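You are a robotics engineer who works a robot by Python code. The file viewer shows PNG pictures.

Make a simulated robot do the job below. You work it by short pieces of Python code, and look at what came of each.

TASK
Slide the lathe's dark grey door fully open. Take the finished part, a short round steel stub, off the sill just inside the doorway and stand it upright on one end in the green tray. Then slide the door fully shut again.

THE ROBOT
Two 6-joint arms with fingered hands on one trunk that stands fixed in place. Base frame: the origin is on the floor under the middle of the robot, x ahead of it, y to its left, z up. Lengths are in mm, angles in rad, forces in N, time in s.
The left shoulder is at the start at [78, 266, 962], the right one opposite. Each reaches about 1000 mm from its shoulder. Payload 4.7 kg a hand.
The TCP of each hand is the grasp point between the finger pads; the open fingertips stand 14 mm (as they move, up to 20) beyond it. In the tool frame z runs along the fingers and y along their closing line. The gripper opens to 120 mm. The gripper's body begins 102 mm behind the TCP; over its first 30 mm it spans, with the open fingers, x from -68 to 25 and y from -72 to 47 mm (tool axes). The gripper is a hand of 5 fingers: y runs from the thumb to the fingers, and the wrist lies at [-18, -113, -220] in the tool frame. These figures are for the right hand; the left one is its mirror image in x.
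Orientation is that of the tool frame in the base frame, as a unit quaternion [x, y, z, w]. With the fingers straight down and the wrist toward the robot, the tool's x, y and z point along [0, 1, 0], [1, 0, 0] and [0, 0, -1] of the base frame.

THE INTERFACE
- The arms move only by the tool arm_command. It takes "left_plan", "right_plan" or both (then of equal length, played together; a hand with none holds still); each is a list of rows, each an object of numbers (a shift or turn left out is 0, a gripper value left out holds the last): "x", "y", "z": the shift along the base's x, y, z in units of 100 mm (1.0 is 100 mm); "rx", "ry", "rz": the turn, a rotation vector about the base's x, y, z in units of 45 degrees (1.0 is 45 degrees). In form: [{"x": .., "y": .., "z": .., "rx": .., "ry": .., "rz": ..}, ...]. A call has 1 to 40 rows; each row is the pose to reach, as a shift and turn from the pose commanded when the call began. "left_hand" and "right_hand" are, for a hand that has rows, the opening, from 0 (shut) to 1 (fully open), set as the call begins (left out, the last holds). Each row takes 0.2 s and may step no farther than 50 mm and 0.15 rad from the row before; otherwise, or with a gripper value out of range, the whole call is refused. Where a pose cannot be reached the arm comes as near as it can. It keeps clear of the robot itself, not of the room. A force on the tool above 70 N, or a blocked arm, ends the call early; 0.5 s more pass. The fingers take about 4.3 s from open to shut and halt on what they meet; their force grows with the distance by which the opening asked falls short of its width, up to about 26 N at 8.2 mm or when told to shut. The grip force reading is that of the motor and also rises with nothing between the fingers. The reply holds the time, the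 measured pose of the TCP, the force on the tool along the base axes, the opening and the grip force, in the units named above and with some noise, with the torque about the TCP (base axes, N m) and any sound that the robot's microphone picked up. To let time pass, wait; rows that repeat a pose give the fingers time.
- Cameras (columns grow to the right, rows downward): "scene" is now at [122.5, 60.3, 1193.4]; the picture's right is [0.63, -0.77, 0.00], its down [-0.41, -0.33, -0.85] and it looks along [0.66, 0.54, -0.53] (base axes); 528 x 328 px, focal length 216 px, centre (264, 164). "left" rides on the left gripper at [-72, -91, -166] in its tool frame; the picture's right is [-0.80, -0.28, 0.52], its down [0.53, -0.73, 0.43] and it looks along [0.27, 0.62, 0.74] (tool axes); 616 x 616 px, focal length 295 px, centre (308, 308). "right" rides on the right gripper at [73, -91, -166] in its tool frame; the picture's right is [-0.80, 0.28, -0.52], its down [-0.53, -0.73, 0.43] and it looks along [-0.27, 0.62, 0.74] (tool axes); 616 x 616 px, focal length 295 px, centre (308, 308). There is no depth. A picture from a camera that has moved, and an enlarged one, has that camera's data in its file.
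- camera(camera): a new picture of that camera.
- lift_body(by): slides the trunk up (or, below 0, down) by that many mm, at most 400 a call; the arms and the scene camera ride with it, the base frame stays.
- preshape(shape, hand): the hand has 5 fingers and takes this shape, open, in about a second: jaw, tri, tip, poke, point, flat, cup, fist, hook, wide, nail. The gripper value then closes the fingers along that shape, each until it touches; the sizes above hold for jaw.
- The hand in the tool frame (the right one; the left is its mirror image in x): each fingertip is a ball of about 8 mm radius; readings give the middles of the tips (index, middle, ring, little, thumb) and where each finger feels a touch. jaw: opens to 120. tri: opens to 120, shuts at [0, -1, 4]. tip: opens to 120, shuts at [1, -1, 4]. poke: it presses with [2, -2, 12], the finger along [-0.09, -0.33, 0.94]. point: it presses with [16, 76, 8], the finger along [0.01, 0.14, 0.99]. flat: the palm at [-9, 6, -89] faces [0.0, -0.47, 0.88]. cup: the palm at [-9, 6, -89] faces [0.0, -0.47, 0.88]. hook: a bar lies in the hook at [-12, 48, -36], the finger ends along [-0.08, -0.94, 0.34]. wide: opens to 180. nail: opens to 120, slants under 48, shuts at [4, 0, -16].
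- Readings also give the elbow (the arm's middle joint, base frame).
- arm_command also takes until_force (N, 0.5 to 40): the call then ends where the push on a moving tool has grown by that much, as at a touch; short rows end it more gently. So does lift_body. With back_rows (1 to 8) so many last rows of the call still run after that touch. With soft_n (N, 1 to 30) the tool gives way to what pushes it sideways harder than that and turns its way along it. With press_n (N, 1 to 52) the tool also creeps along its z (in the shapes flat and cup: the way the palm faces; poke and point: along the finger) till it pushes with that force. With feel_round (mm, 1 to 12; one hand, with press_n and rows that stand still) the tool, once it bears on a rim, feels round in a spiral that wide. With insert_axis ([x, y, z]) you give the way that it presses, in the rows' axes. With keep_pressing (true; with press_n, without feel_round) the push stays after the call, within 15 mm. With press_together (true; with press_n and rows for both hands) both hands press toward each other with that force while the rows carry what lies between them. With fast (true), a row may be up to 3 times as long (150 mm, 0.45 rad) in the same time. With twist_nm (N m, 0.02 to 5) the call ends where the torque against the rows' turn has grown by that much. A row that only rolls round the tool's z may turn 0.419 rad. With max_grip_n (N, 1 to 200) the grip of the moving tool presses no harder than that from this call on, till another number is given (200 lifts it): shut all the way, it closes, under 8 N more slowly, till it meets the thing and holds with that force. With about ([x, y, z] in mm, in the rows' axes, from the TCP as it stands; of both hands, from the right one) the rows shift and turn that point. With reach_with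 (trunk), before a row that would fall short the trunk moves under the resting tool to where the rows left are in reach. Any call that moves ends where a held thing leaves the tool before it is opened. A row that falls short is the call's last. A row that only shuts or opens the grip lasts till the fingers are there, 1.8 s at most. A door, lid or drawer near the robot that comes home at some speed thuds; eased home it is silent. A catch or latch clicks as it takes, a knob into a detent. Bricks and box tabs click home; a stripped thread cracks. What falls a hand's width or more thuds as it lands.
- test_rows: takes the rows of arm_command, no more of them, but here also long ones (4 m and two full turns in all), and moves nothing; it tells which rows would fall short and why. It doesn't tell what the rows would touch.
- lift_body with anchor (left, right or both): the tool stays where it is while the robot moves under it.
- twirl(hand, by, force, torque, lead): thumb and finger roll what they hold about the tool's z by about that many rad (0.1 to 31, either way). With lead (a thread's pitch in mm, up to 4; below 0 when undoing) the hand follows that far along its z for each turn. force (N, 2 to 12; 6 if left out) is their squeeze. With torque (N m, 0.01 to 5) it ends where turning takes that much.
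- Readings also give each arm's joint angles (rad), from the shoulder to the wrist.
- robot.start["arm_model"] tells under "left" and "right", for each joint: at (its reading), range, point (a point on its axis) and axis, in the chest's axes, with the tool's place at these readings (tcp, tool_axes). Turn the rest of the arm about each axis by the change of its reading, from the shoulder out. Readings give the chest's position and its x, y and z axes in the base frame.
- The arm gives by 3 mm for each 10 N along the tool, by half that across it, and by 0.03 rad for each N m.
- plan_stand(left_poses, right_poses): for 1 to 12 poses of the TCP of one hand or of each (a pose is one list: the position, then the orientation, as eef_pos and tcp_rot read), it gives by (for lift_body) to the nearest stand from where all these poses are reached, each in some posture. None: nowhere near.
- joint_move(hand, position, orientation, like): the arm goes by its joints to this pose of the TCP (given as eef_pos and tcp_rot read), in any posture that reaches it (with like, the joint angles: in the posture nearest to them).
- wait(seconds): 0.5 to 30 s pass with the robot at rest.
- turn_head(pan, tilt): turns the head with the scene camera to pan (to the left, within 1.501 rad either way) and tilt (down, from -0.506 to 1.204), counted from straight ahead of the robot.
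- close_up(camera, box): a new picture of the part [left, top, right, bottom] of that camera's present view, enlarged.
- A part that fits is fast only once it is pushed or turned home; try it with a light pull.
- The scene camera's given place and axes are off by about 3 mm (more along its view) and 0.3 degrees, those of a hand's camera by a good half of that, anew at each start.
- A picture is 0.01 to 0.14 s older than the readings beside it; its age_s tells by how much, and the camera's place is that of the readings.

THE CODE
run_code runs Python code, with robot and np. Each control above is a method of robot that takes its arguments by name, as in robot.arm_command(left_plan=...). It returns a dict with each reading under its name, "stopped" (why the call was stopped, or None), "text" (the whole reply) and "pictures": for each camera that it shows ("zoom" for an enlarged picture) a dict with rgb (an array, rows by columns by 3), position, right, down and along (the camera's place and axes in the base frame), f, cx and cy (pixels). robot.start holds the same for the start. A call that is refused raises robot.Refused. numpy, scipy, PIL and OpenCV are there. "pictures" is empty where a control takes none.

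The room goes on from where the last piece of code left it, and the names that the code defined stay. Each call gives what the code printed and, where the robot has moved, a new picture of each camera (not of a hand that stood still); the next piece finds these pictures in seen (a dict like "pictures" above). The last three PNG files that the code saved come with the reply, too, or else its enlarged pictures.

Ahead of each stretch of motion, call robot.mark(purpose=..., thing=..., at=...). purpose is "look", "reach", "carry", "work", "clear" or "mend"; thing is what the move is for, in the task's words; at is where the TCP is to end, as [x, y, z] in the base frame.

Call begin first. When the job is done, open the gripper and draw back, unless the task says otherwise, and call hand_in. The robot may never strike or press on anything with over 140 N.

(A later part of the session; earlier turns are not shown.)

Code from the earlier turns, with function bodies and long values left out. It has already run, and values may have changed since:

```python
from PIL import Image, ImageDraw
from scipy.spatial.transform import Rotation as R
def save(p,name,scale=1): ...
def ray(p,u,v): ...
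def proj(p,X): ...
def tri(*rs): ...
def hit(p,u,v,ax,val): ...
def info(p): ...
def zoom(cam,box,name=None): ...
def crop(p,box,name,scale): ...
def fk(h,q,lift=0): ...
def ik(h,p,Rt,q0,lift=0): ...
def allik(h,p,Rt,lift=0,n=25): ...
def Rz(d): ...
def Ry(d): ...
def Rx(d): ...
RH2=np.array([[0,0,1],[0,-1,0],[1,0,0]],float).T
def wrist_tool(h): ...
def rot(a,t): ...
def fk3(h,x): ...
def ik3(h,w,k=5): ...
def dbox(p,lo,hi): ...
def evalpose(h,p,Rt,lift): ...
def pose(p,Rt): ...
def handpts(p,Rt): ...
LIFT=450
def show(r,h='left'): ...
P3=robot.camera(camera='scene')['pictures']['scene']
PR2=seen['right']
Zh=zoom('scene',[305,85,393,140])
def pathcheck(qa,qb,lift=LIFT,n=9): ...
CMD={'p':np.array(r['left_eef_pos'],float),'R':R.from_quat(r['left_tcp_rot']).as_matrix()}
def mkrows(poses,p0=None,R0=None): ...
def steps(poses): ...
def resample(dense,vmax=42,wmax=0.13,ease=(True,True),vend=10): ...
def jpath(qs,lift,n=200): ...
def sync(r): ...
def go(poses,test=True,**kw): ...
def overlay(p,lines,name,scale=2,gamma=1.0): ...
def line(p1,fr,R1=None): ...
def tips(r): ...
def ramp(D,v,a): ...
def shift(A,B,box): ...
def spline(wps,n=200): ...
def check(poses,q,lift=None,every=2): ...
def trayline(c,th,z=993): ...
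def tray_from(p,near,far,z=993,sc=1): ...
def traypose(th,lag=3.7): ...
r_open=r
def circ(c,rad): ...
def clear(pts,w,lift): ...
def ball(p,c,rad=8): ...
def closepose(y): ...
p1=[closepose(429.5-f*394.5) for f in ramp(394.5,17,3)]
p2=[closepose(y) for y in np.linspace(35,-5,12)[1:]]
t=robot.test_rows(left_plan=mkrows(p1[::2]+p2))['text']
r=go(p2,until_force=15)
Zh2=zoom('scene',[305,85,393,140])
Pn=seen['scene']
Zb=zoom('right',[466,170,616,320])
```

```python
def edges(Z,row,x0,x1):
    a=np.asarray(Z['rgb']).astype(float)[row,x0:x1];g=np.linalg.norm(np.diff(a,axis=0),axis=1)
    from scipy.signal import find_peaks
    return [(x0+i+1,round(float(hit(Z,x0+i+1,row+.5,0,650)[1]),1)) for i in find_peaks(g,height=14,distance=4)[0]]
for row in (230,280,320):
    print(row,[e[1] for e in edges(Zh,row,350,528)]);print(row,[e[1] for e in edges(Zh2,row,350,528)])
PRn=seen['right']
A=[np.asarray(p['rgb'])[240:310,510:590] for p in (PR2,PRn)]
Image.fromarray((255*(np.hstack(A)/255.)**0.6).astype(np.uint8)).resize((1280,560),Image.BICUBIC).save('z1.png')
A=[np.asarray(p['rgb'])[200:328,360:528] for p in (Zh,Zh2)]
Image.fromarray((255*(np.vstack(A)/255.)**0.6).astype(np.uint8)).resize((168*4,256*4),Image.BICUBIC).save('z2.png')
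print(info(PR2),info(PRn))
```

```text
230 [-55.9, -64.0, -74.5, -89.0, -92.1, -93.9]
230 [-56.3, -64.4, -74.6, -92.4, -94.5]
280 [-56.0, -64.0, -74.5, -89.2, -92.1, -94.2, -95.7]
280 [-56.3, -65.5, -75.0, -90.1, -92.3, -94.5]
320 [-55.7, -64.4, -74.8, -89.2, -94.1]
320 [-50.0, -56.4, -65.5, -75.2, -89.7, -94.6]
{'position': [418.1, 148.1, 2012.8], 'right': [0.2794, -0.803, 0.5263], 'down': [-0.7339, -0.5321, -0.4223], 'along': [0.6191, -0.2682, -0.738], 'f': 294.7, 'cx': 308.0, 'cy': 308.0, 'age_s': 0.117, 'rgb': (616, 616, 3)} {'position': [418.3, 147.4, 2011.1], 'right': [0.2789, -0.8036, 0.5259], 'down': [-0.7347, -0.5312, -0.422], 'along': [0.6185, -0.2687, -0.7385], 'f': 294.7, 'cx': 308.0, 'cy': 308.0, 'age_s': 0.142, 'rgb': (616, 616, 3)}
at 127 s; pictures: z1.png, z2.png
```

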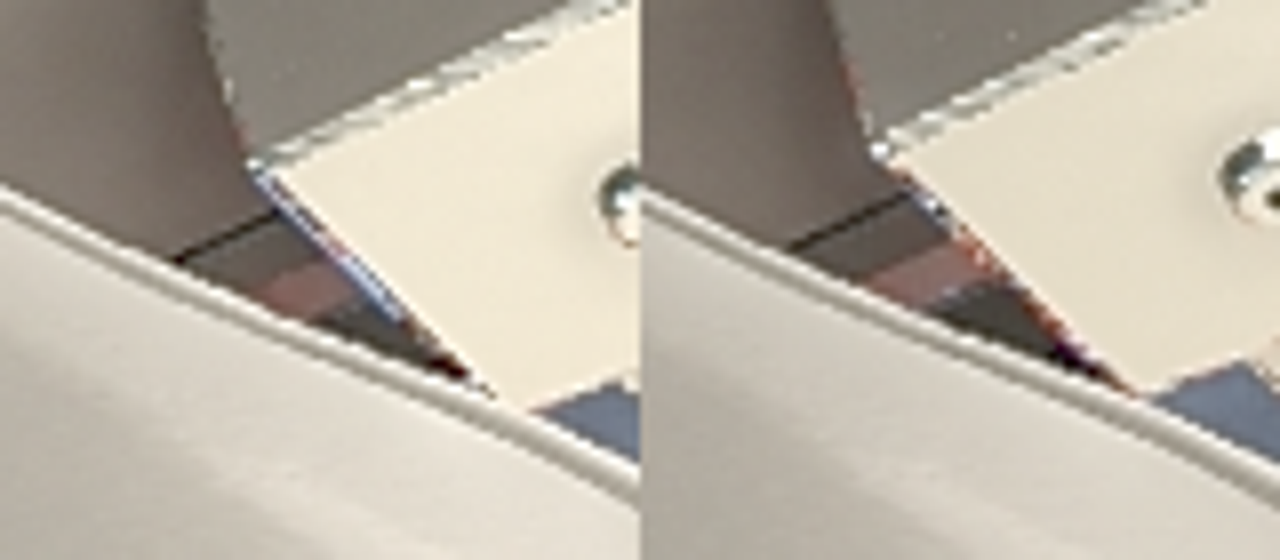

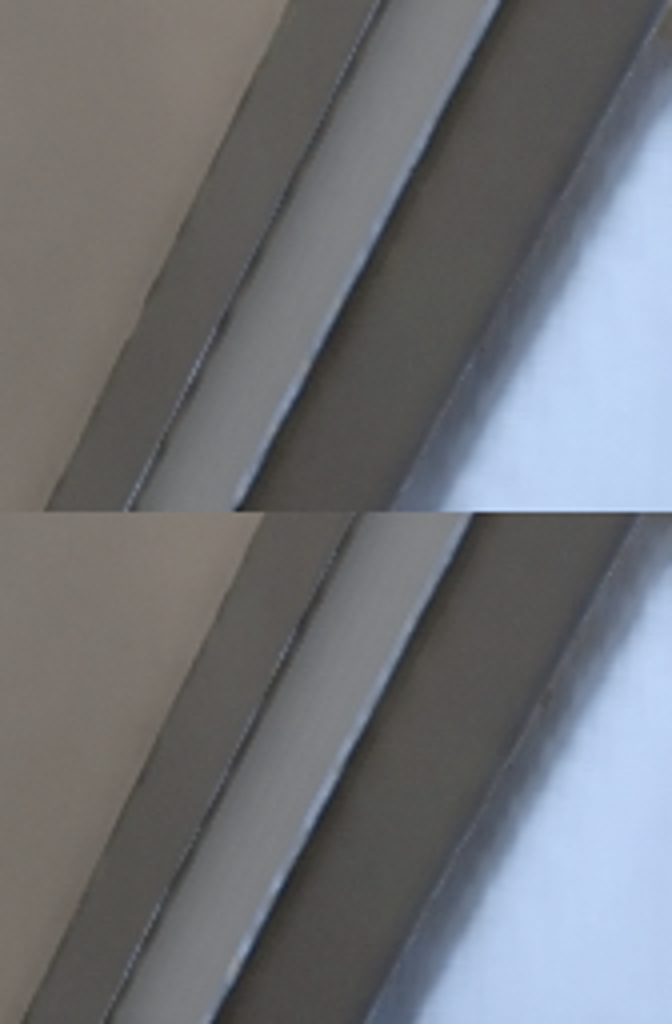

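```python
qn=np.array(r['left_joint angles'])
RT=Ry(90)@RH2;off=np.array([95,-99.,0])
def backpose(th,lead=0):
    c=np.array([np.interp(th,[0,18,28,49.6],[368,371,371,360]),np.interp(th,[0,49.6],[714,788.4]),979.])
    return c+Rz(th)@off,Rz(th-lead)@RT
GB,RB=backpose(49.6)
p0=CMD['p'].copy();R0=CMD['R'].copy()
rel=line(p0+[0,5,0],[.5,1,1,1])
path=resample(spline([None,(p0+[0,5,0],R0),([543,34,1236],R0),([532,130,1200],Rz(-24)@Ry(36)@RH2),([525,400,1140],Rz(-8)@Ry(62)@RH2),([505,700,1085],Rz(35)@Ry(86)@RH2),(GB+[0,-2,45],RB),(GB,RB)]),vmax=46,wmax=0.135)
q=check(rel+path,qn,every=2)
bk=[backpose(t,4) for t in np.linspace(45,0,6)];check(bk,q,every=1)
print(len(rel+path),robot.test_rows(left_plan=mkrows(rel+path+bk))['text'])
```

```text
0 [ 579.3   12.7 1229.6] 0 [0.52, -0.13, 2.3, 0.75, -1.78, -1.59] hx 648.0 hz 1197.0 elb [ 303.  191. 1056.] wr [ 446.  184. 1351.] [350. 204. 120.]
2 [ 579.3   15.2 1229.6] 0 [0.52, -0.12, 2.3, 0.76, -1.78, -1.58] hx 648.0 hz 1197.0 elb [ 304.  195. 1056.] wr [ 446.  186. 1351.] [346. 204. 122.]
4 [ 565.6   19.9 1232.6] 0 [0.51, -0.12, 2.34, 0.77, -1.81, -1.56] hx 634.0 hz 1200.0 elb [ 301.  197. 1054.] wr [ 432.  191. 1354.] [344. 218. 123.]
6 [ 535.3   77.3 1221.9] 0 [0.47, 0.13, 2.43, 1.0, -1.74, -1.39] hx 608.0 hz 1190.0 elb [ 301.  303. 1048.] wr [ 412.  249. 1352.] [239. 238. 181.]
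8 [ 530.7  160.3 1191.6] 0 [0.41, 0.48, 2.35, 1.29, -1.55, -1.32] hx 611.0 hz 1161.0 elb [ 276.  449. 1079.] wr [ 429.  330. 1343.] [120. 221. 262.]
10 [ 528.5  246.6 1170.9] 0 [0.34, 0.76, 2.26, 1.48, -1.42, -1.31] hx 611.0 hz 1141.0 elb [ 236.  550. 1133.] wr [ 439.  402. 1343.] [139. 211. 319.]
12 [ 526.9  333.5 1153.1] 0 [0.27, 0.97, 2.14, 1.61, -1.34, -1.32] hx 607.0 hz 1126.0 elb [ 196.  614. 1192.] wr [ 448.  470. 1345.] [197. 202. 355.]
14 [ 524.2  420.6 1136.1] 0 [0.2, 1.13, 1.98, 1.72, -1.3, -1.36] hx 599.0 hz 1112.0 elb [ 163.  651. 1242.] wr [ 456.  542. 1342.] [247. 194. 376.]
16 [ 519.4  508.1 1122.5] 0 [0.13, 1.25, 1.8, 1.82, -1.28, -1.37] hx 595.0 hz 1101.0 elb [ 138.  671. 1283.] wr [ 457.  619. 1336.] [288. 193. 388.]
18 [ 513.4  592.2 1110.1] 0 [0.1, 1.31, 1.59, 1.89, -1.28, -1.34] hx 606.0 hz 1091.0 elb [ 127.  679. 1305.] wr [ 453.  696. 1328.] [310. 197. 392.]
20 [ 506.8  676.3 1092.1] 0 [0.11, 1.31, 1.33, 1.89, -1.33, -1.31] hx 611.0 hz 1076.0 elb [ 131.  678. 1307.] wr [ 445.  773. 1313.] [307. 205. 392.]
22 [ 500.   759.2 1061.4] 0 [0.2, 1.26, 1.0, 1.83, -1.38, -1.35] hx 609.0 hz 1048.0 elb [ 155.  671. 1293.] wr [ 430.  849. 1282.] [287. 220. 388.]
24 [ 497.   795.8 1008.6] 0 [0.31, 1.18, 0.71, 1.75, -1.4, -1.48] hx 607.0 hz 996.0 elb [ 191.  655. 1270.] wr [ 422.  883. 1229.] [234. 228. 379.]
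26 [497.  796.6 979. ] 0 [0.34, 1.13, 0.62, 1.71, -1.39, -1.55] hx 607.0 hz 966.0 elb [ 205.  646. 1258.] wr [ 422.  884. 1199.] [204. 228. 373.]
0 [499.5 778.7 979. ] 0 [0.38, 1.11, 0.6, 1.67, -1.48, -1.66] hx 607.0 hz 966.0 elb [ 218.  640. 1256.] wr [ 439.  876. 1199.] [204. 211. 370.]
1 [502.  743.7 979. ] 0 [0.35, 1.1, 0.74, 1.66, -1.54, -1.68] hx 605.0 hz 966.0 elb [ 211.  638. 1245.] wr [ 457.  849. 1199.] [204. 193. 369.]
2 [500.6 709.4 979. ] 0 [0.32, 1.08, 0.86, 1.65, -1.6, -1.7] hx 597.0 hz 966.0 elb [ 205.  635. 1235.] wr [ 473.  821. 1199.] [204. 177. 368.]
3 [491.9 676.2 979. ] 0 [0.29, 1.06, 0.99, 1.65, -1.65, -1.73] hx 579.0 hz 966.0 elb [ 195.  634. 1225.] wr [ 482.  791. 1199.] [204. 168. 367.]
4 [478.8 644.6 979. ] 0 [0.25, 1.05, 1.12, 1.64, -1.71, -1.75] hx 554.0 hz 966.0 elb [ 185.  632. 1216.] wr [ 487.  759. 1199.] [204. 163. 366.]
5 [463. 615. 979.] 0 [0.22, 1.03, 1.24, 1.63, -1.77, -1.79] hx 536.0 hz 966.0 elb [ 176.  629. 1206.] wr [ 489.  727. 1199.] [197. 161. 364.]
27 every row is in reach
left fingertips at the last pose, as now bent (base frame): [[457.0, 596.0, 973.0], [477.0, 597.0, 975.0], [496.0, 597.0, 979.0], [515.0, 591.0, 993.0], [463.0, 637.0, 975.0]]
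at 127 s; pictures: scene
```

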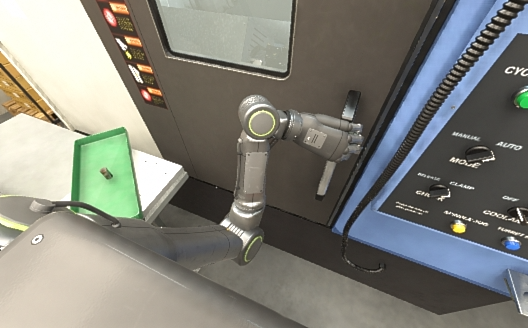

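```python
rel=line(p0+[0,3,0],[.5,1,1,1,1])
path=resample(spline([None,(p0+[0,3,0],R0),([543,28,1236],R0),([532,130,1200],Rz(-24)@Ry(36)@RH2),([525,400,1140],Rz(-8)@Ry(62)@RH2),([505,700,1085],Rz(35)@Ry(86)@RH2),(GB+[0,-2,45],RB),(GB,RB)]),vmax=46,wmax=0.135)
robot.mark(purpose='reach',thing="green tray (to put it back where it stood)",at=GB.tolist())
r=go(rel+path,left_hand=0.45);show(r);print(GB,np.degrees(R.from_matrix(R.from_quat(r['left_tcp_rot']).as_matrix()@RB.T).as_rotvec()));print(tips(r))
LT3=robot.camera(camera='left')['pictures']['left']
def seg(L,n=30): 
    out=[]
    for a,b in zip(L,L[1:]): out+=list(np.linspace(a,b,n))
    return out
def vis(p,L): return [X for X in seg(L) if (X-p['position'])@p['along']>40]
overlay(LT3,[(vis(LT3,trayline([360,788.4],49.6)[:3]),'red')],'o.png',2,0.7)
```

```text
stopped stopped in row 2 (right hand): the arm was blocked (arm near the robot's body); the commanded pose is now the measured one t 127.5
  eef_pos [579.1, 9.6, 1230.1]
  tcp_rot [0.843, -0.16, 0.506, 0.086]
  contact_force [-0.7, 2.1, -0.9]
  ft_torque [0.0, 0.03, 0.04]
  grip_width 25.6
  gripper_force 0.1
  joint angles [0.529, -0.145, 0.0, 2.309, 0.737, -1.799, -1.587]
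  elbow [305.1, 183.6, 1058.9]
 * left_touch [None, None, None, None, [-2.5, -19.6, 6.4]]
 * left joints allow a turn about the tool's z of [0.175, -0.175]
 * stops so far 1
 * stopped in row 2 (right hand) the arm was blocked (arm near the robot's body); the commanded pose is now the measured one
  chest [4.5, 0.1, 1409.6]
[497.  796.6 979. ] [ 17.1 -63.3 -63.7]
[[ 573.8   -9.1 1221.4]
 [ 581.6   -9.2 1240.1]
 [ 587.7   -9.9 1259.5]
 [ 582.   -12.6 1280.8]
 [ 590.7   35.2 1224.2]]
at 128 s; pictures: scene, left, o.png
```

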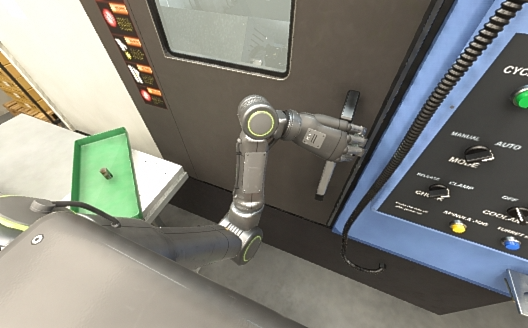

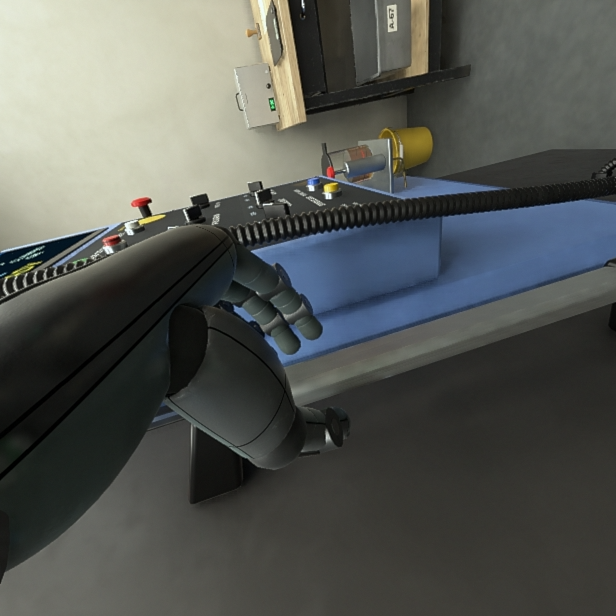

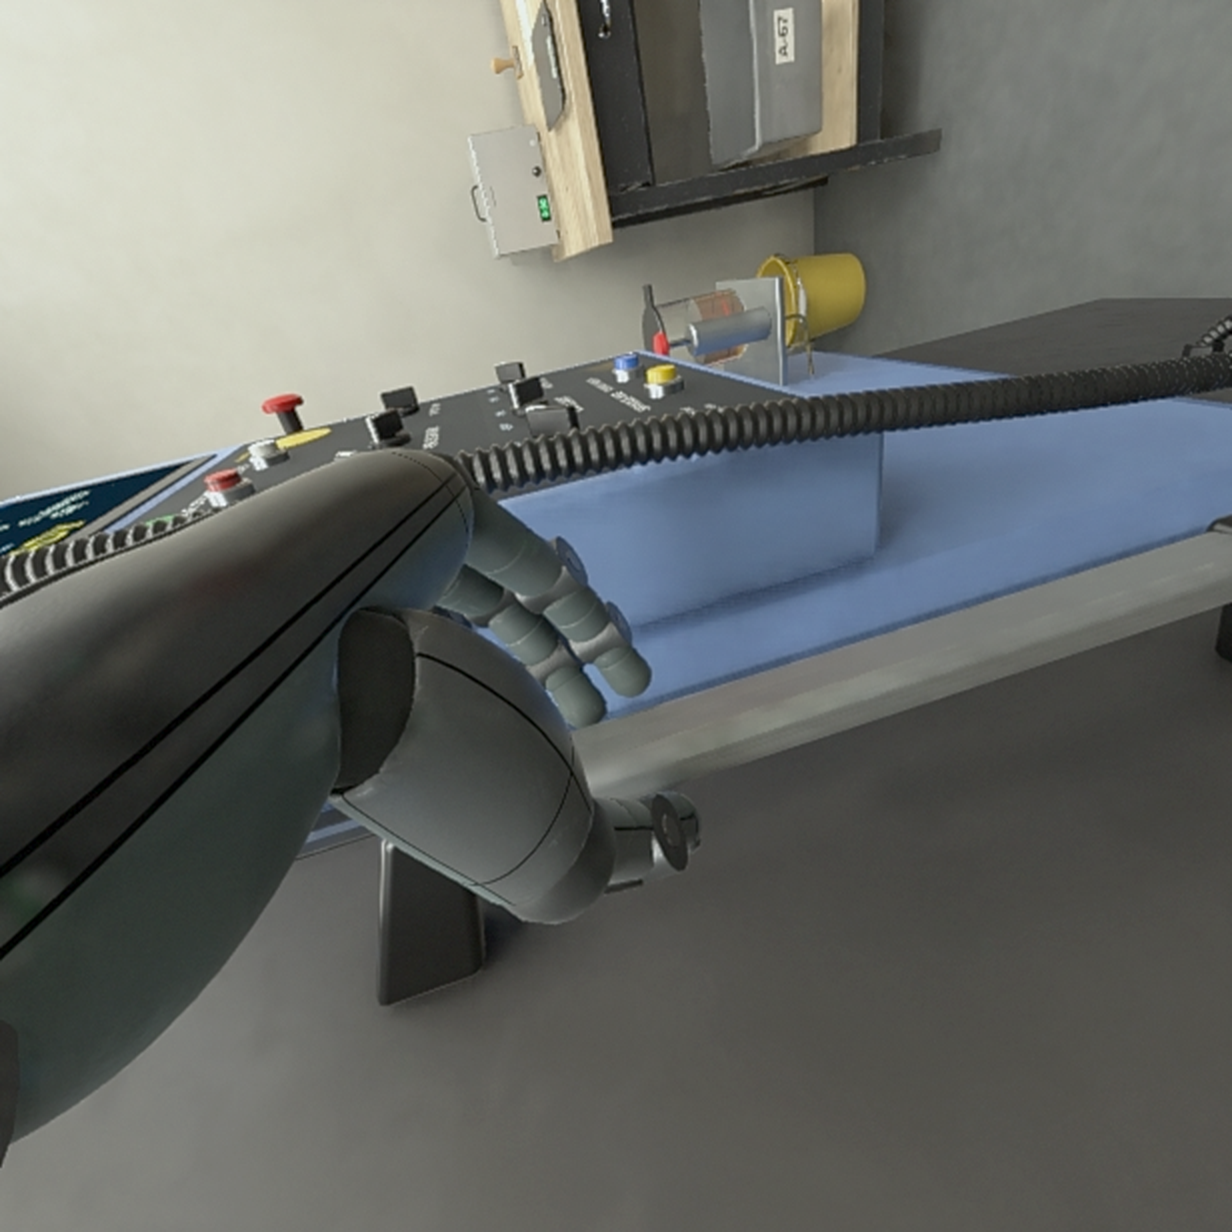

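```python
print(r['text'])
for k in ('right_eef_pos','right_joint angles','right_elbow','right_contact_force'): print(k,r_open[k])
```

```text
time_s: 127.5
left_eef_pos: [579.1, 9.6, 1230.1]
left_tcp_rot: [0.843, -0.16, 0.506, 0.086]
left_contact_force: [-0.7, 2.1, -0.9]
left_ft_torque: [0.0, 0.03, 0.04]
left_grip_width: 25.6
left_gripper_force: 0.1
left_shape: jaw
left_fingertips: [[-6.6, 19.5, 5.5], [13.3, 16.5, 3.1], [33.2, 14.6, -0.8], [50.0, 18.9, -14.8], [-4.8, -28.0, 4.5]]
left_touch: [-, -, -, -, [-2.5, -19.6, 6.4]]
left_joint angles: [0.529, -0.145, 0.0, 2.309, 0.737, -1.799, -1.587]
left_elbow: [305.1, 183.6, 1058.9]
right_eef_pos: [508.9, 70.1, 1843.8]
right_tcp_rot: [0.708, 0.706, -0.002, -0.001]
right_contact_force: [0.7, 0.6, 0.0]
right_ft_torque: [0.02, -0.03, -0.01]
right_grip_width: 119.8
right_gripper_force: 0.1
right_shape: jaw
right_fingertips: [[6.2, 67.4, 3.5], [-13.2, 68.2, 4.2], [-33.1, 68.7, -0.5], [-51.0, 66.9, -21.8], [-0.5, -68.9, 2.5]]
right_joint angles: [2.697, 0.152, 0.0, 0.038, 0.333, -2.007, 0.469]
right_elbow: [231.4, -76.8, 1809.6]
left joints allow a turn about the tool's z of: [0.175, -0.175]
trunk travel left (down, up): [-887.0, 53.0]
chest position: [4.5, 0.1, 1409.6]
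chest axes: [[1.0, -0.0007, -0.0034], [0.0007, 1.0, -0.0003], [0.0034, 0.0003, 1.0]]
head pan, tilt: [0.398, 0.85]
stops so far: 1
stopped in row 2 (right hand): the arm was blocked (arm near the robot's body); the commanded pose is now the measured one
right_eef_pos [508.7, 75.2, 1844.2]
right_joint angles [2.697, 0.154, 0.0, 0.038, 0.333, -2.007, 0.466]
right_elbow [232.7, -75.7, 1811.3]
right_contact_force [0.0, 1.3, 0.4]
at 128 s; pictures: none, as the robot has not moved
```

```python
qn=np.array(r['left_joint angles'])
Ro=Rz(-26)@Ry(28)@RH2
path=resample(spline([([572,18,1231],Rz(-24.5)@Ry(28)@RH2),([543,30,1234],Ro),([532,130,1200],Rz(-24)@Ry(36)@RH2),([525,400,1140],Rz(-8)@Ry(62)@RH2),([505,700,1085],Rz(35)@Ry(86)@RH2),(GB+[0,-2,45],RB),(GB,RB)]),vmax=46,wmax=0.135)
path=line(path[0][0],[0.4],path[0][1])+path
check(path[:6],qn,every=1)
T54=np.array([[-7,35,5],[13,35,5],[33,36,0],[51,36,-18],[0,-37,4.]])
for p,Rt in path[:4]: print((p+T54@Rt.T)[:,:2].round().tolist())
robot.mark(purpose='reach',thing="green tray (to put it back where it stood)",at=GB.tolist())
r=go(path,left_hand=0.45);show(r);print(GB,np.degrees(R.from_matrix(R.from_quat(r['left_tcp_rot']).as_matrix()@RB.T).as_rotvec()));print(tips(r))
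LT3=robot.camera(camera='left')['pictures']['left']
overlay(LT3,[(vis(LT3,trayline([360,788.4],49.6)[:3]),'red')],'o.png',2,0.7)
```

```text
0 [ 577.7   11.6 1230.3] 0 [0.52, -0.12, 2.3, 0.77, -1.78, -1.58] hx 647.0 hz 1198.0 elb [ 305.  193. 1056.] wr [ 447.  185. 1351.] [348. 203. 121.]
1 [ 575.6   14.6 1230.6] 0 [0.52, -0.09, 2.29, 0.82, -1.76, -1.57] hx 647.0 hz 1199.0 elb [ 307.  207. 1056.] wr [ 450.  192. 1351.] [335. 200. 129.]
2 [ 550.7   25.5 1233.3] 0 [0.51, -0.04, 2.35, 0.92, -1.78, -1.52] hx 624.0 hz 1202.0 elb [ 305.  229. 1051.] wr [ 432.  209. 1353.] [312. 218. 141.]
3 [ 536.2   63.8 1224.6] 0 [0.48, 0.11, 2.4, 1.04, -1.73, -1.43] hx 611.0 hz 1194.0 elb [ 303.  294. 1049.] wr [ 421.  244. 1350.] [248. 229. 176.]
4 [ 533.1  105.7 1208.2] 0 [0.45, 0.27, 2.39, 1.15, -1.66, -1.36] hx 610.0 hz 1178.0 elb [ 294.  363. 1056.] wr [ 423.  281. 1346.] [182. 227. 215.]
5 [ 531.2  148.8 1194.9] 0 [0.42, 0.43, 2.37, 1.25, -1.58, -1.32] hx 610.0 hz 1165.0 elb [ 280.  431. 1072.] wr [ 426.  318. 1343.] [130. 224. 252.]
[[566.0, -21.0], [574.0, -25.0], [579.0, -28.0], [572.0, -25.0], [595.0, 45.0]]
[[563.0, -18.0], [571.0, -22.0], [576.0, -25.0], [569.0, -22.0], [594.0, 47.0]]
[[536.0, -7.0], [545.0, -11.0], [549.0, -14.0], [542.0, -10.0], [570.0, 57.0]]
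[[522.0, 32.0], [531.0, 28.0], [536.0, 24.0], [530.0, 27.0], [555.0, 96.0]]
stopped stopped in row 1 (right hand): the arm was blocked (arm near the robot's body); the commanded pose is now the measured one t 128.7
  eef_pos [578.9, 10.0, 1230.3]
  tcp_rot [0.842, -0.162, 0.507, 0.088]
  contact_force [0.4, -0.1, 0.3]
  ft_torque [0.04, -0.01, -0.06]
  grip_width 52.8
  gripper_force 0.1
  joint angles [0.529, -0.145, 0.0, 2.307, 0.74, -1.796, -1.587]
  elbow [304.9, 184.4, 1057.5]
 * left joints allow a turn about the tool's z of [0.175, -0.175]
 * stops so far 2
 * stopped in row 1 (right hand) the arm was blocked (arm near the robot's body); the commanded pose is now the measured one
  chest [4.4, 1.4, 1410.0]
[497.  796.6 979. ] [ 17.  -63.5 -63.9]
[[ 566.4  -22.4 1221.1]
 [ 576.5  -26.2 1239. ]
 [ 579.5  -30.  1259.1]
 [ 574.8  -29.8 1280.6]
 [ 596.    44.  1227.9]]
at 129 s; pictures: scene, left, o.png
```

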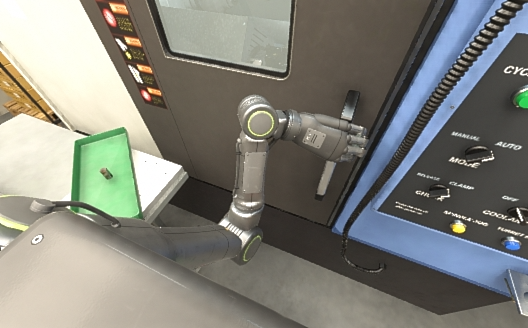

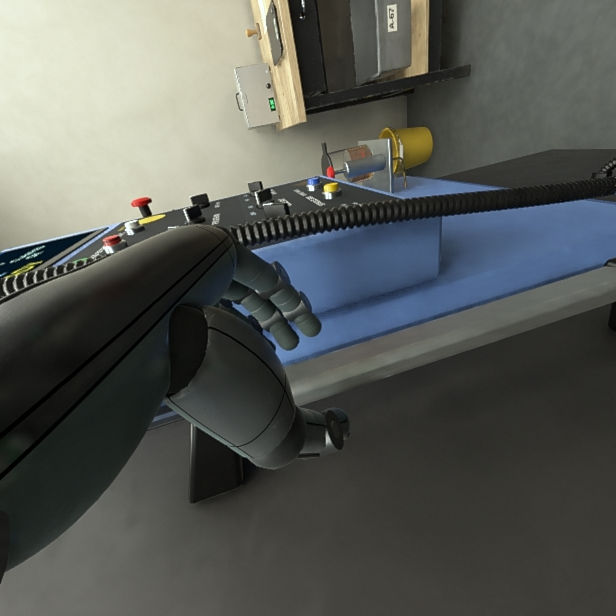

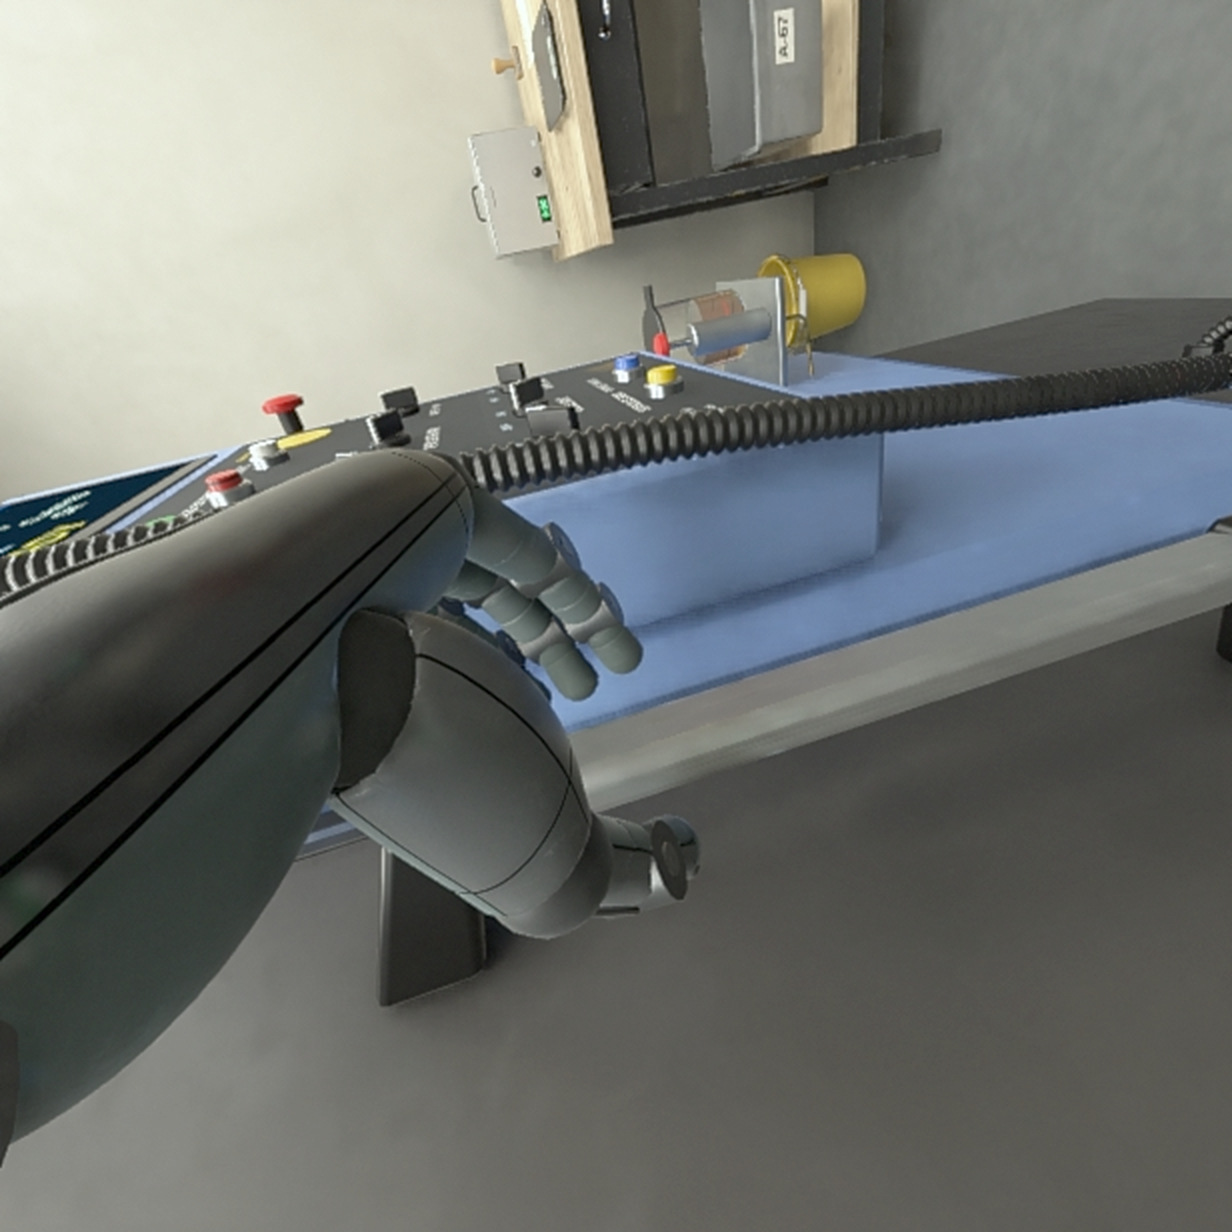

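```python
for h in ('right','left'):
    for d in ({'x':0},{'y':0.03},{'y':-0.03},{'y':0.15},{'y':-0.15},{'z':-0.1},{'x':-0.1},{'y':-0.3,'z':-0.1},{'y':0.5,'z':-0.5}):
        print(h,d,robot.test_rows(**{h+'_plan':[d]})['text'].split('\n')[0][:170])
show(r,'right')
```

```text
right {'x': 0} every row is in reach
right {'y': 0.03} every row is in reach
right {'y': -0.03} every row is in reach
right {'y': 0.15} right hand would fall short: row 1 (row 1: the arm would meet the robot's body; short by 15.0 mm and 0.0 rad; no clear posture reaches the last pose from here; with reach
right {'y': -0.15} right hand would fall short: row 1 (row 1: joint 3, 5 at its end (1 is at the shoulder); short by 8.0 mm and 0.0 rad; no clear posture reaches the last pose from here; wi
right {'z': -0.1} right hand would fall short: row 1 (row 1: joint 3, 5 at its end (1 is at the shoulder); short by 10.0 mm and 0.0 rad; no clear posture reaches the last pose from here; w
right {'x': -0.1} right hand would fall short: row 1 (row 1: joint 3, 5 at its end (1 is at the shoulder); short by 7.0 mm and 0.0 rad; no clear posture reaches the last pose from here; wi
right {'y': -0.3, 'z': -0.1} right hand would fall short: row 1 (row 1: joint 3, 5 at its end (1 is at the shoulder); short by 30.0 mm and 0.0 rad; no clear posture reaches the last pose from here; w
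right {'y': 0.5, 'z': -0.5} right hand would fall short: row 1 (row 1: the arm would meet the robot's body; short by 70.0 mm and 0.0 rad; no clear posture reaches the last pose from here; with reach
left {'x': 0} every row is in reach
left {'y': 0.03} every row is in reach
left {'y': -0.03} every row is in reach
left {'y': 0.15} every row is in reach
left {'y': -0.15} left hand would fall short: row 1 (row 1: the arm would meet the robot's body; short by 5.0 mm and 0.0 rad; the last pose is in reach with the trunk moved by -50.0 mm; wi
left {'z': -0.1} every row is in reach
left {'x': -0.1} every row is in reach
left {'y': -0.3, 'z': -0.1} left hand would fall short: row 1 (row 1: the arm would meet the robot's body; short by 22.0 mm and 0.0 rad; the last pose is in reach with the trunk moved by -100.0 mm; 
left {'y': 0.5, 'z': -0.5} every row is in reach
stopped stopped in row 1 (right hand): the arm was blocked (arm near the robot's body); the commanded pose is now the measured one t 128.7
  eef_pos [508.8, 71.6, 1843.4]
  tcp_rot [0.707, 0.707, -0.002, -0.001]
  contact_force [-0.2, 0.5, 0.3]
  ft_torque [0.0, -0.02, -0.04]
  grip_width 119.8
  gripper_force 0.0
  joint angles [2.697, 0.15, 0.0, 0.038, 0.333, -2.007, 0.469]
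  elbow [231.4, -76.8, 1809.6]
 * left joints allow a turn about the tool's z of [0.175, -0.175]
 * stops so far 2
 * stopped in row 1 (right hand) the arm was blocked (arm near the robot's body); the commanded pose is now the measured one
  chest [4.4, 1.4, 1410.0]
at 129 s; pictures: scene
```

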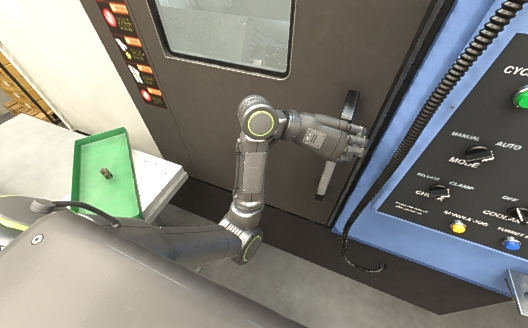

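```python
robot.mark(purpose='reach',thing="green tray (to put it back where it stood)",at=GB.tolist())
r=robot.turn_head(pan=0.95,tilt=0.6);print(r['stopped'],r['head pan, tilt'],r['right_joint angles'])
tt=robot.test_rows(right_plan=[{'y':0.15}])['text'].split('\n')[0];print(tt)
```

```text
None [0.948, 0.6] [2.698, 0.15, 0.0, 0.035, 0.333, -2.005, 0.469]
right hand would fall short: row 1 (row 1: the arm would meet the robot's body; short by 15.0 mm and 0.0 rad; no clear posture reaches the last pose from here; with reach_with the robot looks for a place from which the rows are in reach)
at 130 s; pictures: scene
```

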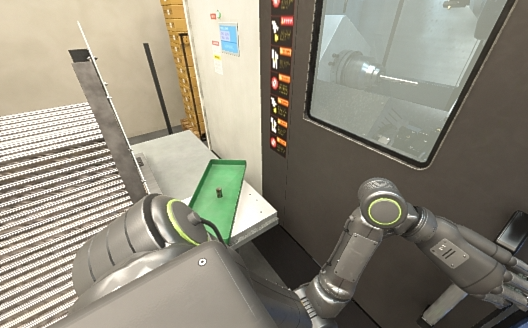

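```python
qR=np.array(r['right_joint angles'])
pa,Ra,_=fk('right',qR,LIFT)
dq=np.array([-0.03,0.08,0,0.10,0,0.04,0])
fr=np.minimum(1,np.r_[.25,.55,.8,.95,np.ones(len(path)-4)])
rp=[fk('right',qR+dq*f,LIFT)[:2] for f in fr]
rrows=mkrows(rp,pa,Ra)
pb,Rb=rp[-1];RN=np.array(r['right_eef_pos'])+pb-pa
Bx=np.array([[x,y,z] for x in(-68,28) for y in(-79,86) for z in (-100,13)],float)
print(RN,(RN+Bx@Rb.T).max(0),(RN+Bx@Rb.T).min(0),rrows[-1])
path=resample(spline([([572,18,1231],Rz(-24.5)@Ry(28)@RH2),([543,30,1234],Ro),([532,130,1200],Rz(-24)@Ry(36)@RH2),([525,400,1140],Rz(-8)@Ry(62)@RH2),([505,700,1085],Rz(35)@Ry(86)@RH2),(GB+[0,-2,45],RB),(GB,RB)]),vmax=46,wmax=0.135)
path=line(path[0][0],[0.4],path[0][1])+path
rrows=(rrows+[rrows[-1]]*5)[:len(path)]
print(robot.test_rows(left_plan=mkrows(path),right_plan=rrows)['text'])
```

```text
[ 526.8   37.9 1888.2] [ 614.4   67.  1999.2] [ 436.9  -38.8 1860.6] {'x': 0.18073799377270747, 'y': -0.3387355375048108, 'z': 0.4484064471736133, 'rx': 0.11516429206597363, 'ry': -0.1400678797989681, 'rz': 0.007936715007079514}
every row is in reach
left fingertips at the last pose, as now bent (base frame): [[521.0, 770.0, 973.0], [534.0, 785.0, 973.0], [548.0, 800.0, 978.0], [560.0, 811.0, 993.0], [470.0, 821.0, 974.0]]
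right fingertips at the last pose, as now bent (base frame): [[593.0, 44.0, 1893.0], [593.0, 24.0, 1890.0], [594.0, 4.0, 1893.0], [589.0, -16.0, 1913.0], [456.0, 37.0, 1878.0]]
at 130 s; pictures: scene
```

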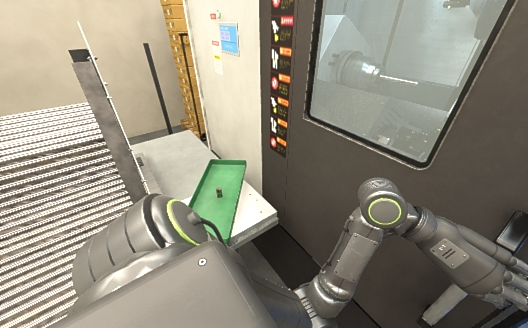

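```python
dq=np.array([0.01,0.045,0,0.05,0,0.01,0])
fr=np.minimum(1,np.r_[.4,.75,.95,np.ones(len(path)-3)])
rp=[fk('right',qR+dq*f,LIFT)[:2] for f in fr]
rrows=mkrows(rp,pa,Ra)
pb,Rb=rp[-1];RN=np.array(r['right_eef_pos'])+pb-pa
H=RN+Bx@Rb.T;print(RN,H.max(0),H.min(0),fk('right',qR+dq,LIFT)[2][3]-fk('right',qR,LIFT)[2][3])
t=robot.test_rows(left_plan=mkrows(path),right_plan=rrows)['text'];print(t)
assert t.startswith('every') and H[:,0].max()<598
r=robot.arm_command(left_plan=mkrows(path),right_plan=rrows)
if r['stopped']: sync(r)
else: CMD['p'],CMD['R']=path[-1]
show(r);show(r,'right');print(GB,np.degrees(R.from_matrix(R.from_quat(r['left_tcp_rot']).as_matrix()@RB.T).as_rotvec()));print(tips(r))
LT3=robot.camera(camera='left')['pictures']['left']
overlay(LT3,[(vis(LT3,trayline([360,788.4],49.6)[:3]),'red')],'o.png',2,0.7)
```

```text
[ 503.8   55.1 1876.7] [ 591.1   84.1 1983.8] [ 417.7  -17.9 1855.1] [ -3.1 -17.1   9.3]
every row is in reach
left fingertips at the last pose, as now bent (base frame): [[521.0, 770.0, 973.0], [534.0, 785.0, 973.0], [548.0, 800.0, 978.0], [560.0, 811.0, 993.0], [470.0, 821.0, 974.0]]
right fingertips at the last pose, as now bent (base frame): [[570.0, 62.0, 1878.0], [570.0, 42.0, 1876.0], [571.0, 21.0, 1880.0], [567.0, 2.0, 1901.0], [433.0, 54.0, 1869.0]]
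stopped None t 136.0
  eef_pos [498.2, 797.3, 977.3]
  tcp_rot [0.909, 0.417, -0.002, 0.002]
  contact_force [0.1, 0.0, 0.9]
  ft_torque [0.01, 0.03, 0.0]
  grip_width 52.8
  gripper_force 0.0
  joint angles [0.326, 1.138, 0.0, 0.646, 1.723, -1.389, -1.539]
  elbow [197.7, 646.5, 1257.2]
 * left joints allow a turn about the tool's z of [0.175, -3.665]
 * right joints allow a turn about the tool's z of [0.0, 0.0]
 * stops so far 2
  chest [4.2, 6.2, 1411.5]
stopped None t 136.0
  eef_pos [505.2, 56.5, 1878.2]
  tcp_rot [0.704, 0.709, 0.038, 0.006]
  contact_force [0.0, 0.5, -0.1]
  ft_torque [0.04, 0.02, 0.01]
  grip_width 119.8
  gripper_force 0.0
  joint angles [2.698, 0.201, 0.0, 0.099, 0.335, -2.005, 0.468]
  elbow [233.3, -96.3, 1821.1]
 * left joints allow a turn about the tool's z of [0.175, -3.665]
 * right joints allow a turn about the tool's z of [0.0, 0.0]
 * stops so far 2
  chest [4.2, 6.2, 1411.5]
[497.  796.6 979. ] [-0.3  0.1 -0.3]
[[519.7 768.8 973.2]
 [533.  784.8 972.1]
 [547.5 798.4 977.7]
 [559.4 810.5 991.7]
 [469.  821.2 972.6]]
at 136 s; pictures: scene, right, left, o.png
```

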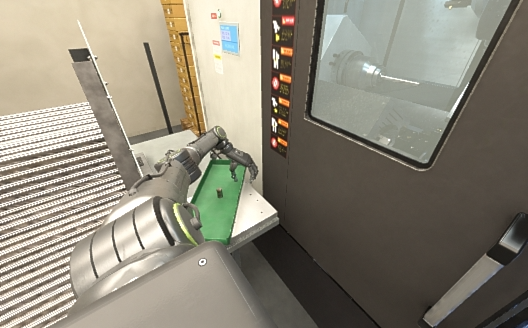

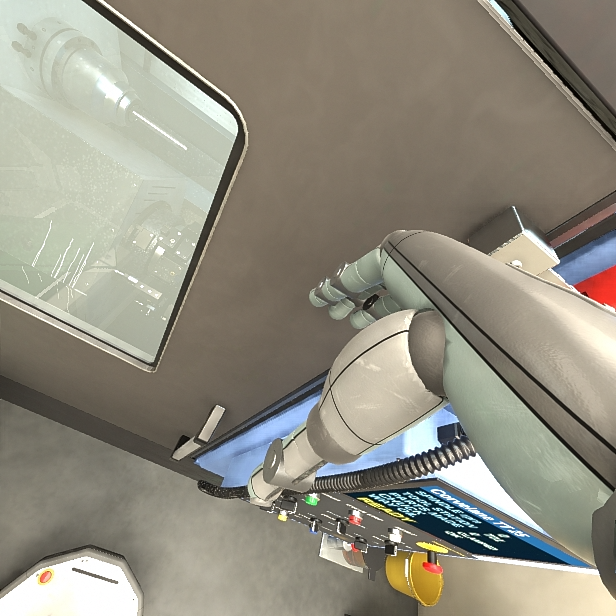

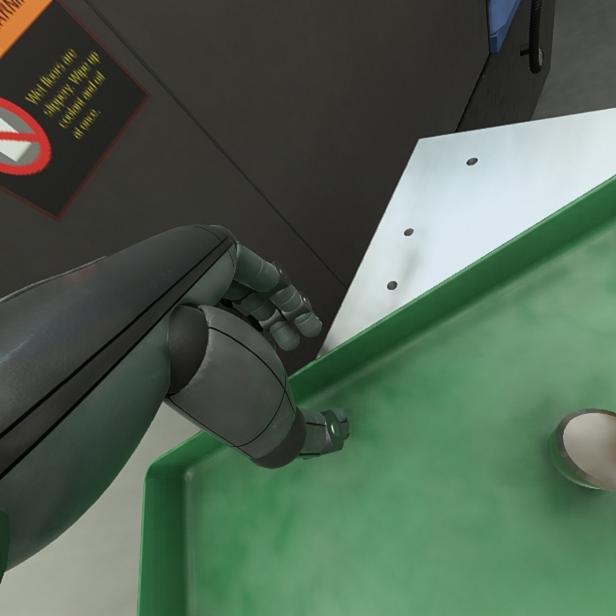

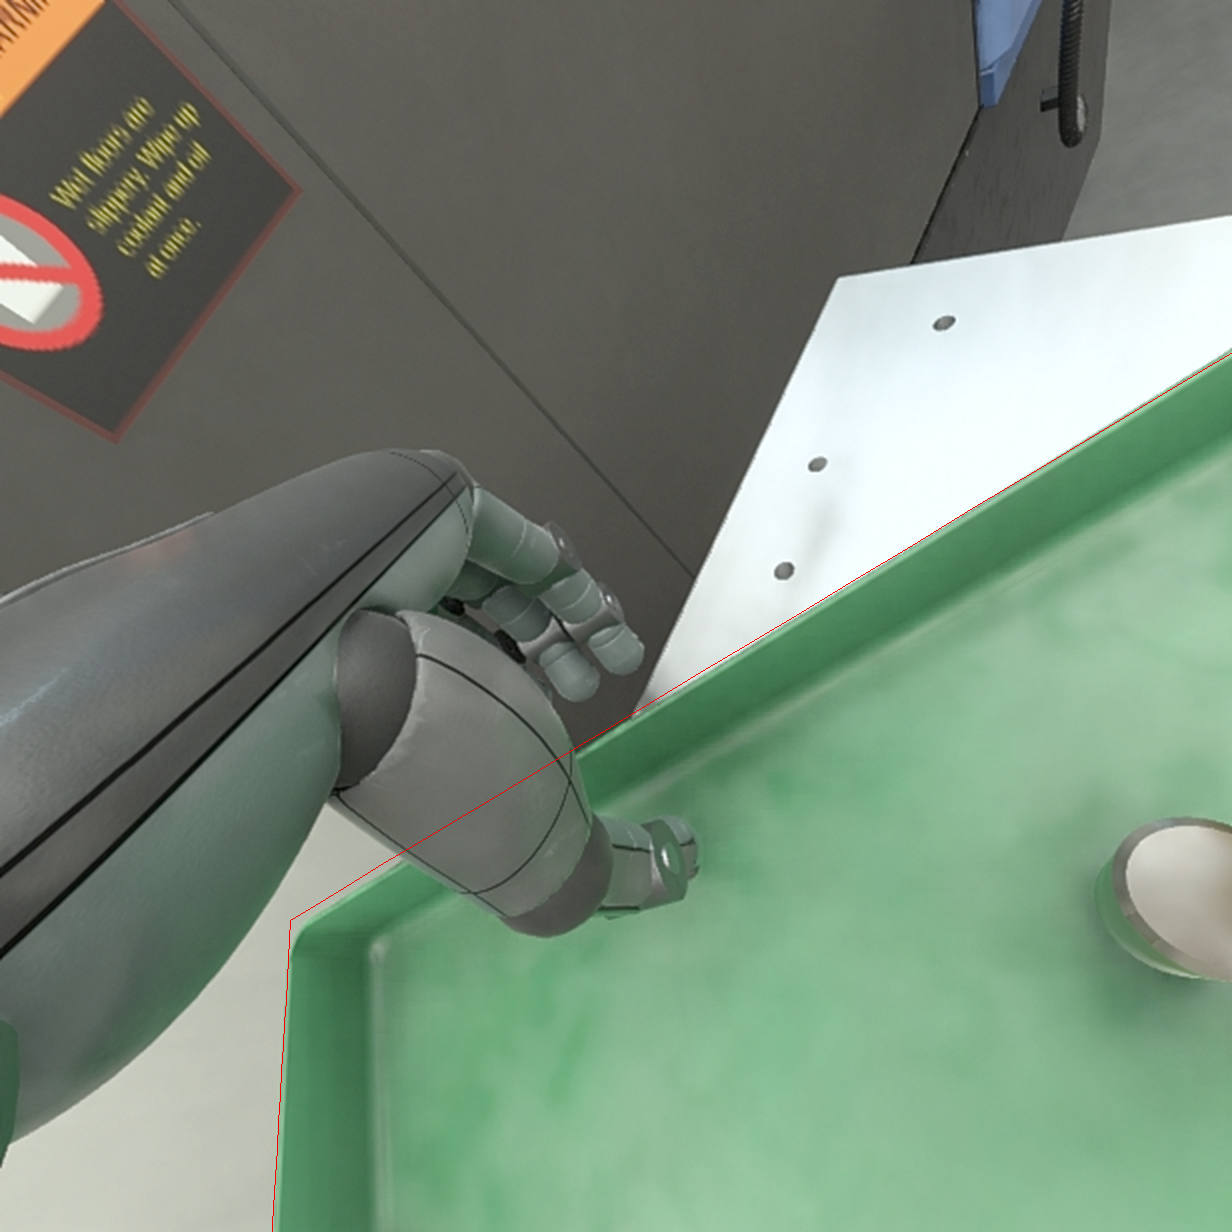

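```python
off=np.array([95,-97.,0]);GB,RB=backpose(49.6)
r=go(line(GB,[.5,1]+[1]*9,RB),left_hand=0.0);show(r)
assert not r['stopped'] and r['left_gripper_force']>15
robot.mark(purpose='carry',thing="green tray (back where it stood)",at=backpose(0)[0].tolist())
ths=np.linspace(49.6,32,13)[1:]
r=go([backpose(t,min(4,(49.6-t)*0.8)) for t in ths],until_force=12);show(r)
LT4=robot.camera(camera='left')['pictures']['left']
c=backpose(32)[0]-Rz(32)@off;print(c)
overlay(LT4,[(vis(LT4,trayline(c,32)[:3]),'red')],'o.png',2,0.7)
```

```text
stopped None t 139.6
  eef_pos [496.4, 798.5, 976.1]
  tcp_rot [0.91, 0.414, -0.002, 0.001]
  contact_force [-0.5, -0.4, 0.2]
  ft_torque [-0.02, 0.01, -0.22]
  grip_width 0.0
  gripper_force 26.5
  joint angles [0.328, 1.138, 0.0, 0.637, 1.723, -1.396, -1.552]
  elbow [199.6, 645.9, 1255.3]
 * left_mean force [-0.06, -0.44, 0.27]
 * left_touch [[-5.8, 1.2, 4.0], [12.7, 0.1, 3.7], [33.0, 0.0, 1.3], [49.2, -1.1, -13.0], [0.3, -1.7, 3.4]]
 * right_mean force [-0.04, 0.08, 0.08]
 * left joints allow a turn about the tool's z of [0.175, -3.665]
 * stops so far 2
  chest [3.9, 6.4, 1411.6]
stopped None t 142.8
  eef_pos [504.2, 730.6, 977.2]
  tcp_rot [0.97, 0.244, -0.003, 0.0]
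  contact_force [0.7, 1.2, 0.0]
  ft_torque [-0.06, -0.03, 0.12]
  grip_width 0.0
  gripper_force 26.1
  joint angles [0.328, 1.094, 0.0, 0.81, 1.665, -1.56, -1.672]
  elbow [203.8, 637.2, 1243.7]
 * left_touch [[-8.1, 1.8, 5.4], [11.8, -1.4, 3.4], [31.3, -5.3, -1.6], None, [1.2, -3.0, 2.9]]
 * left joints allow a turn about the tool's z of [0.524, -3.142]
 * stops so far 2
  chest [4.5, 6.7, 1411.6]
[369. 762. 979.]
at 143 s; pictures: scene, left, o.png
```

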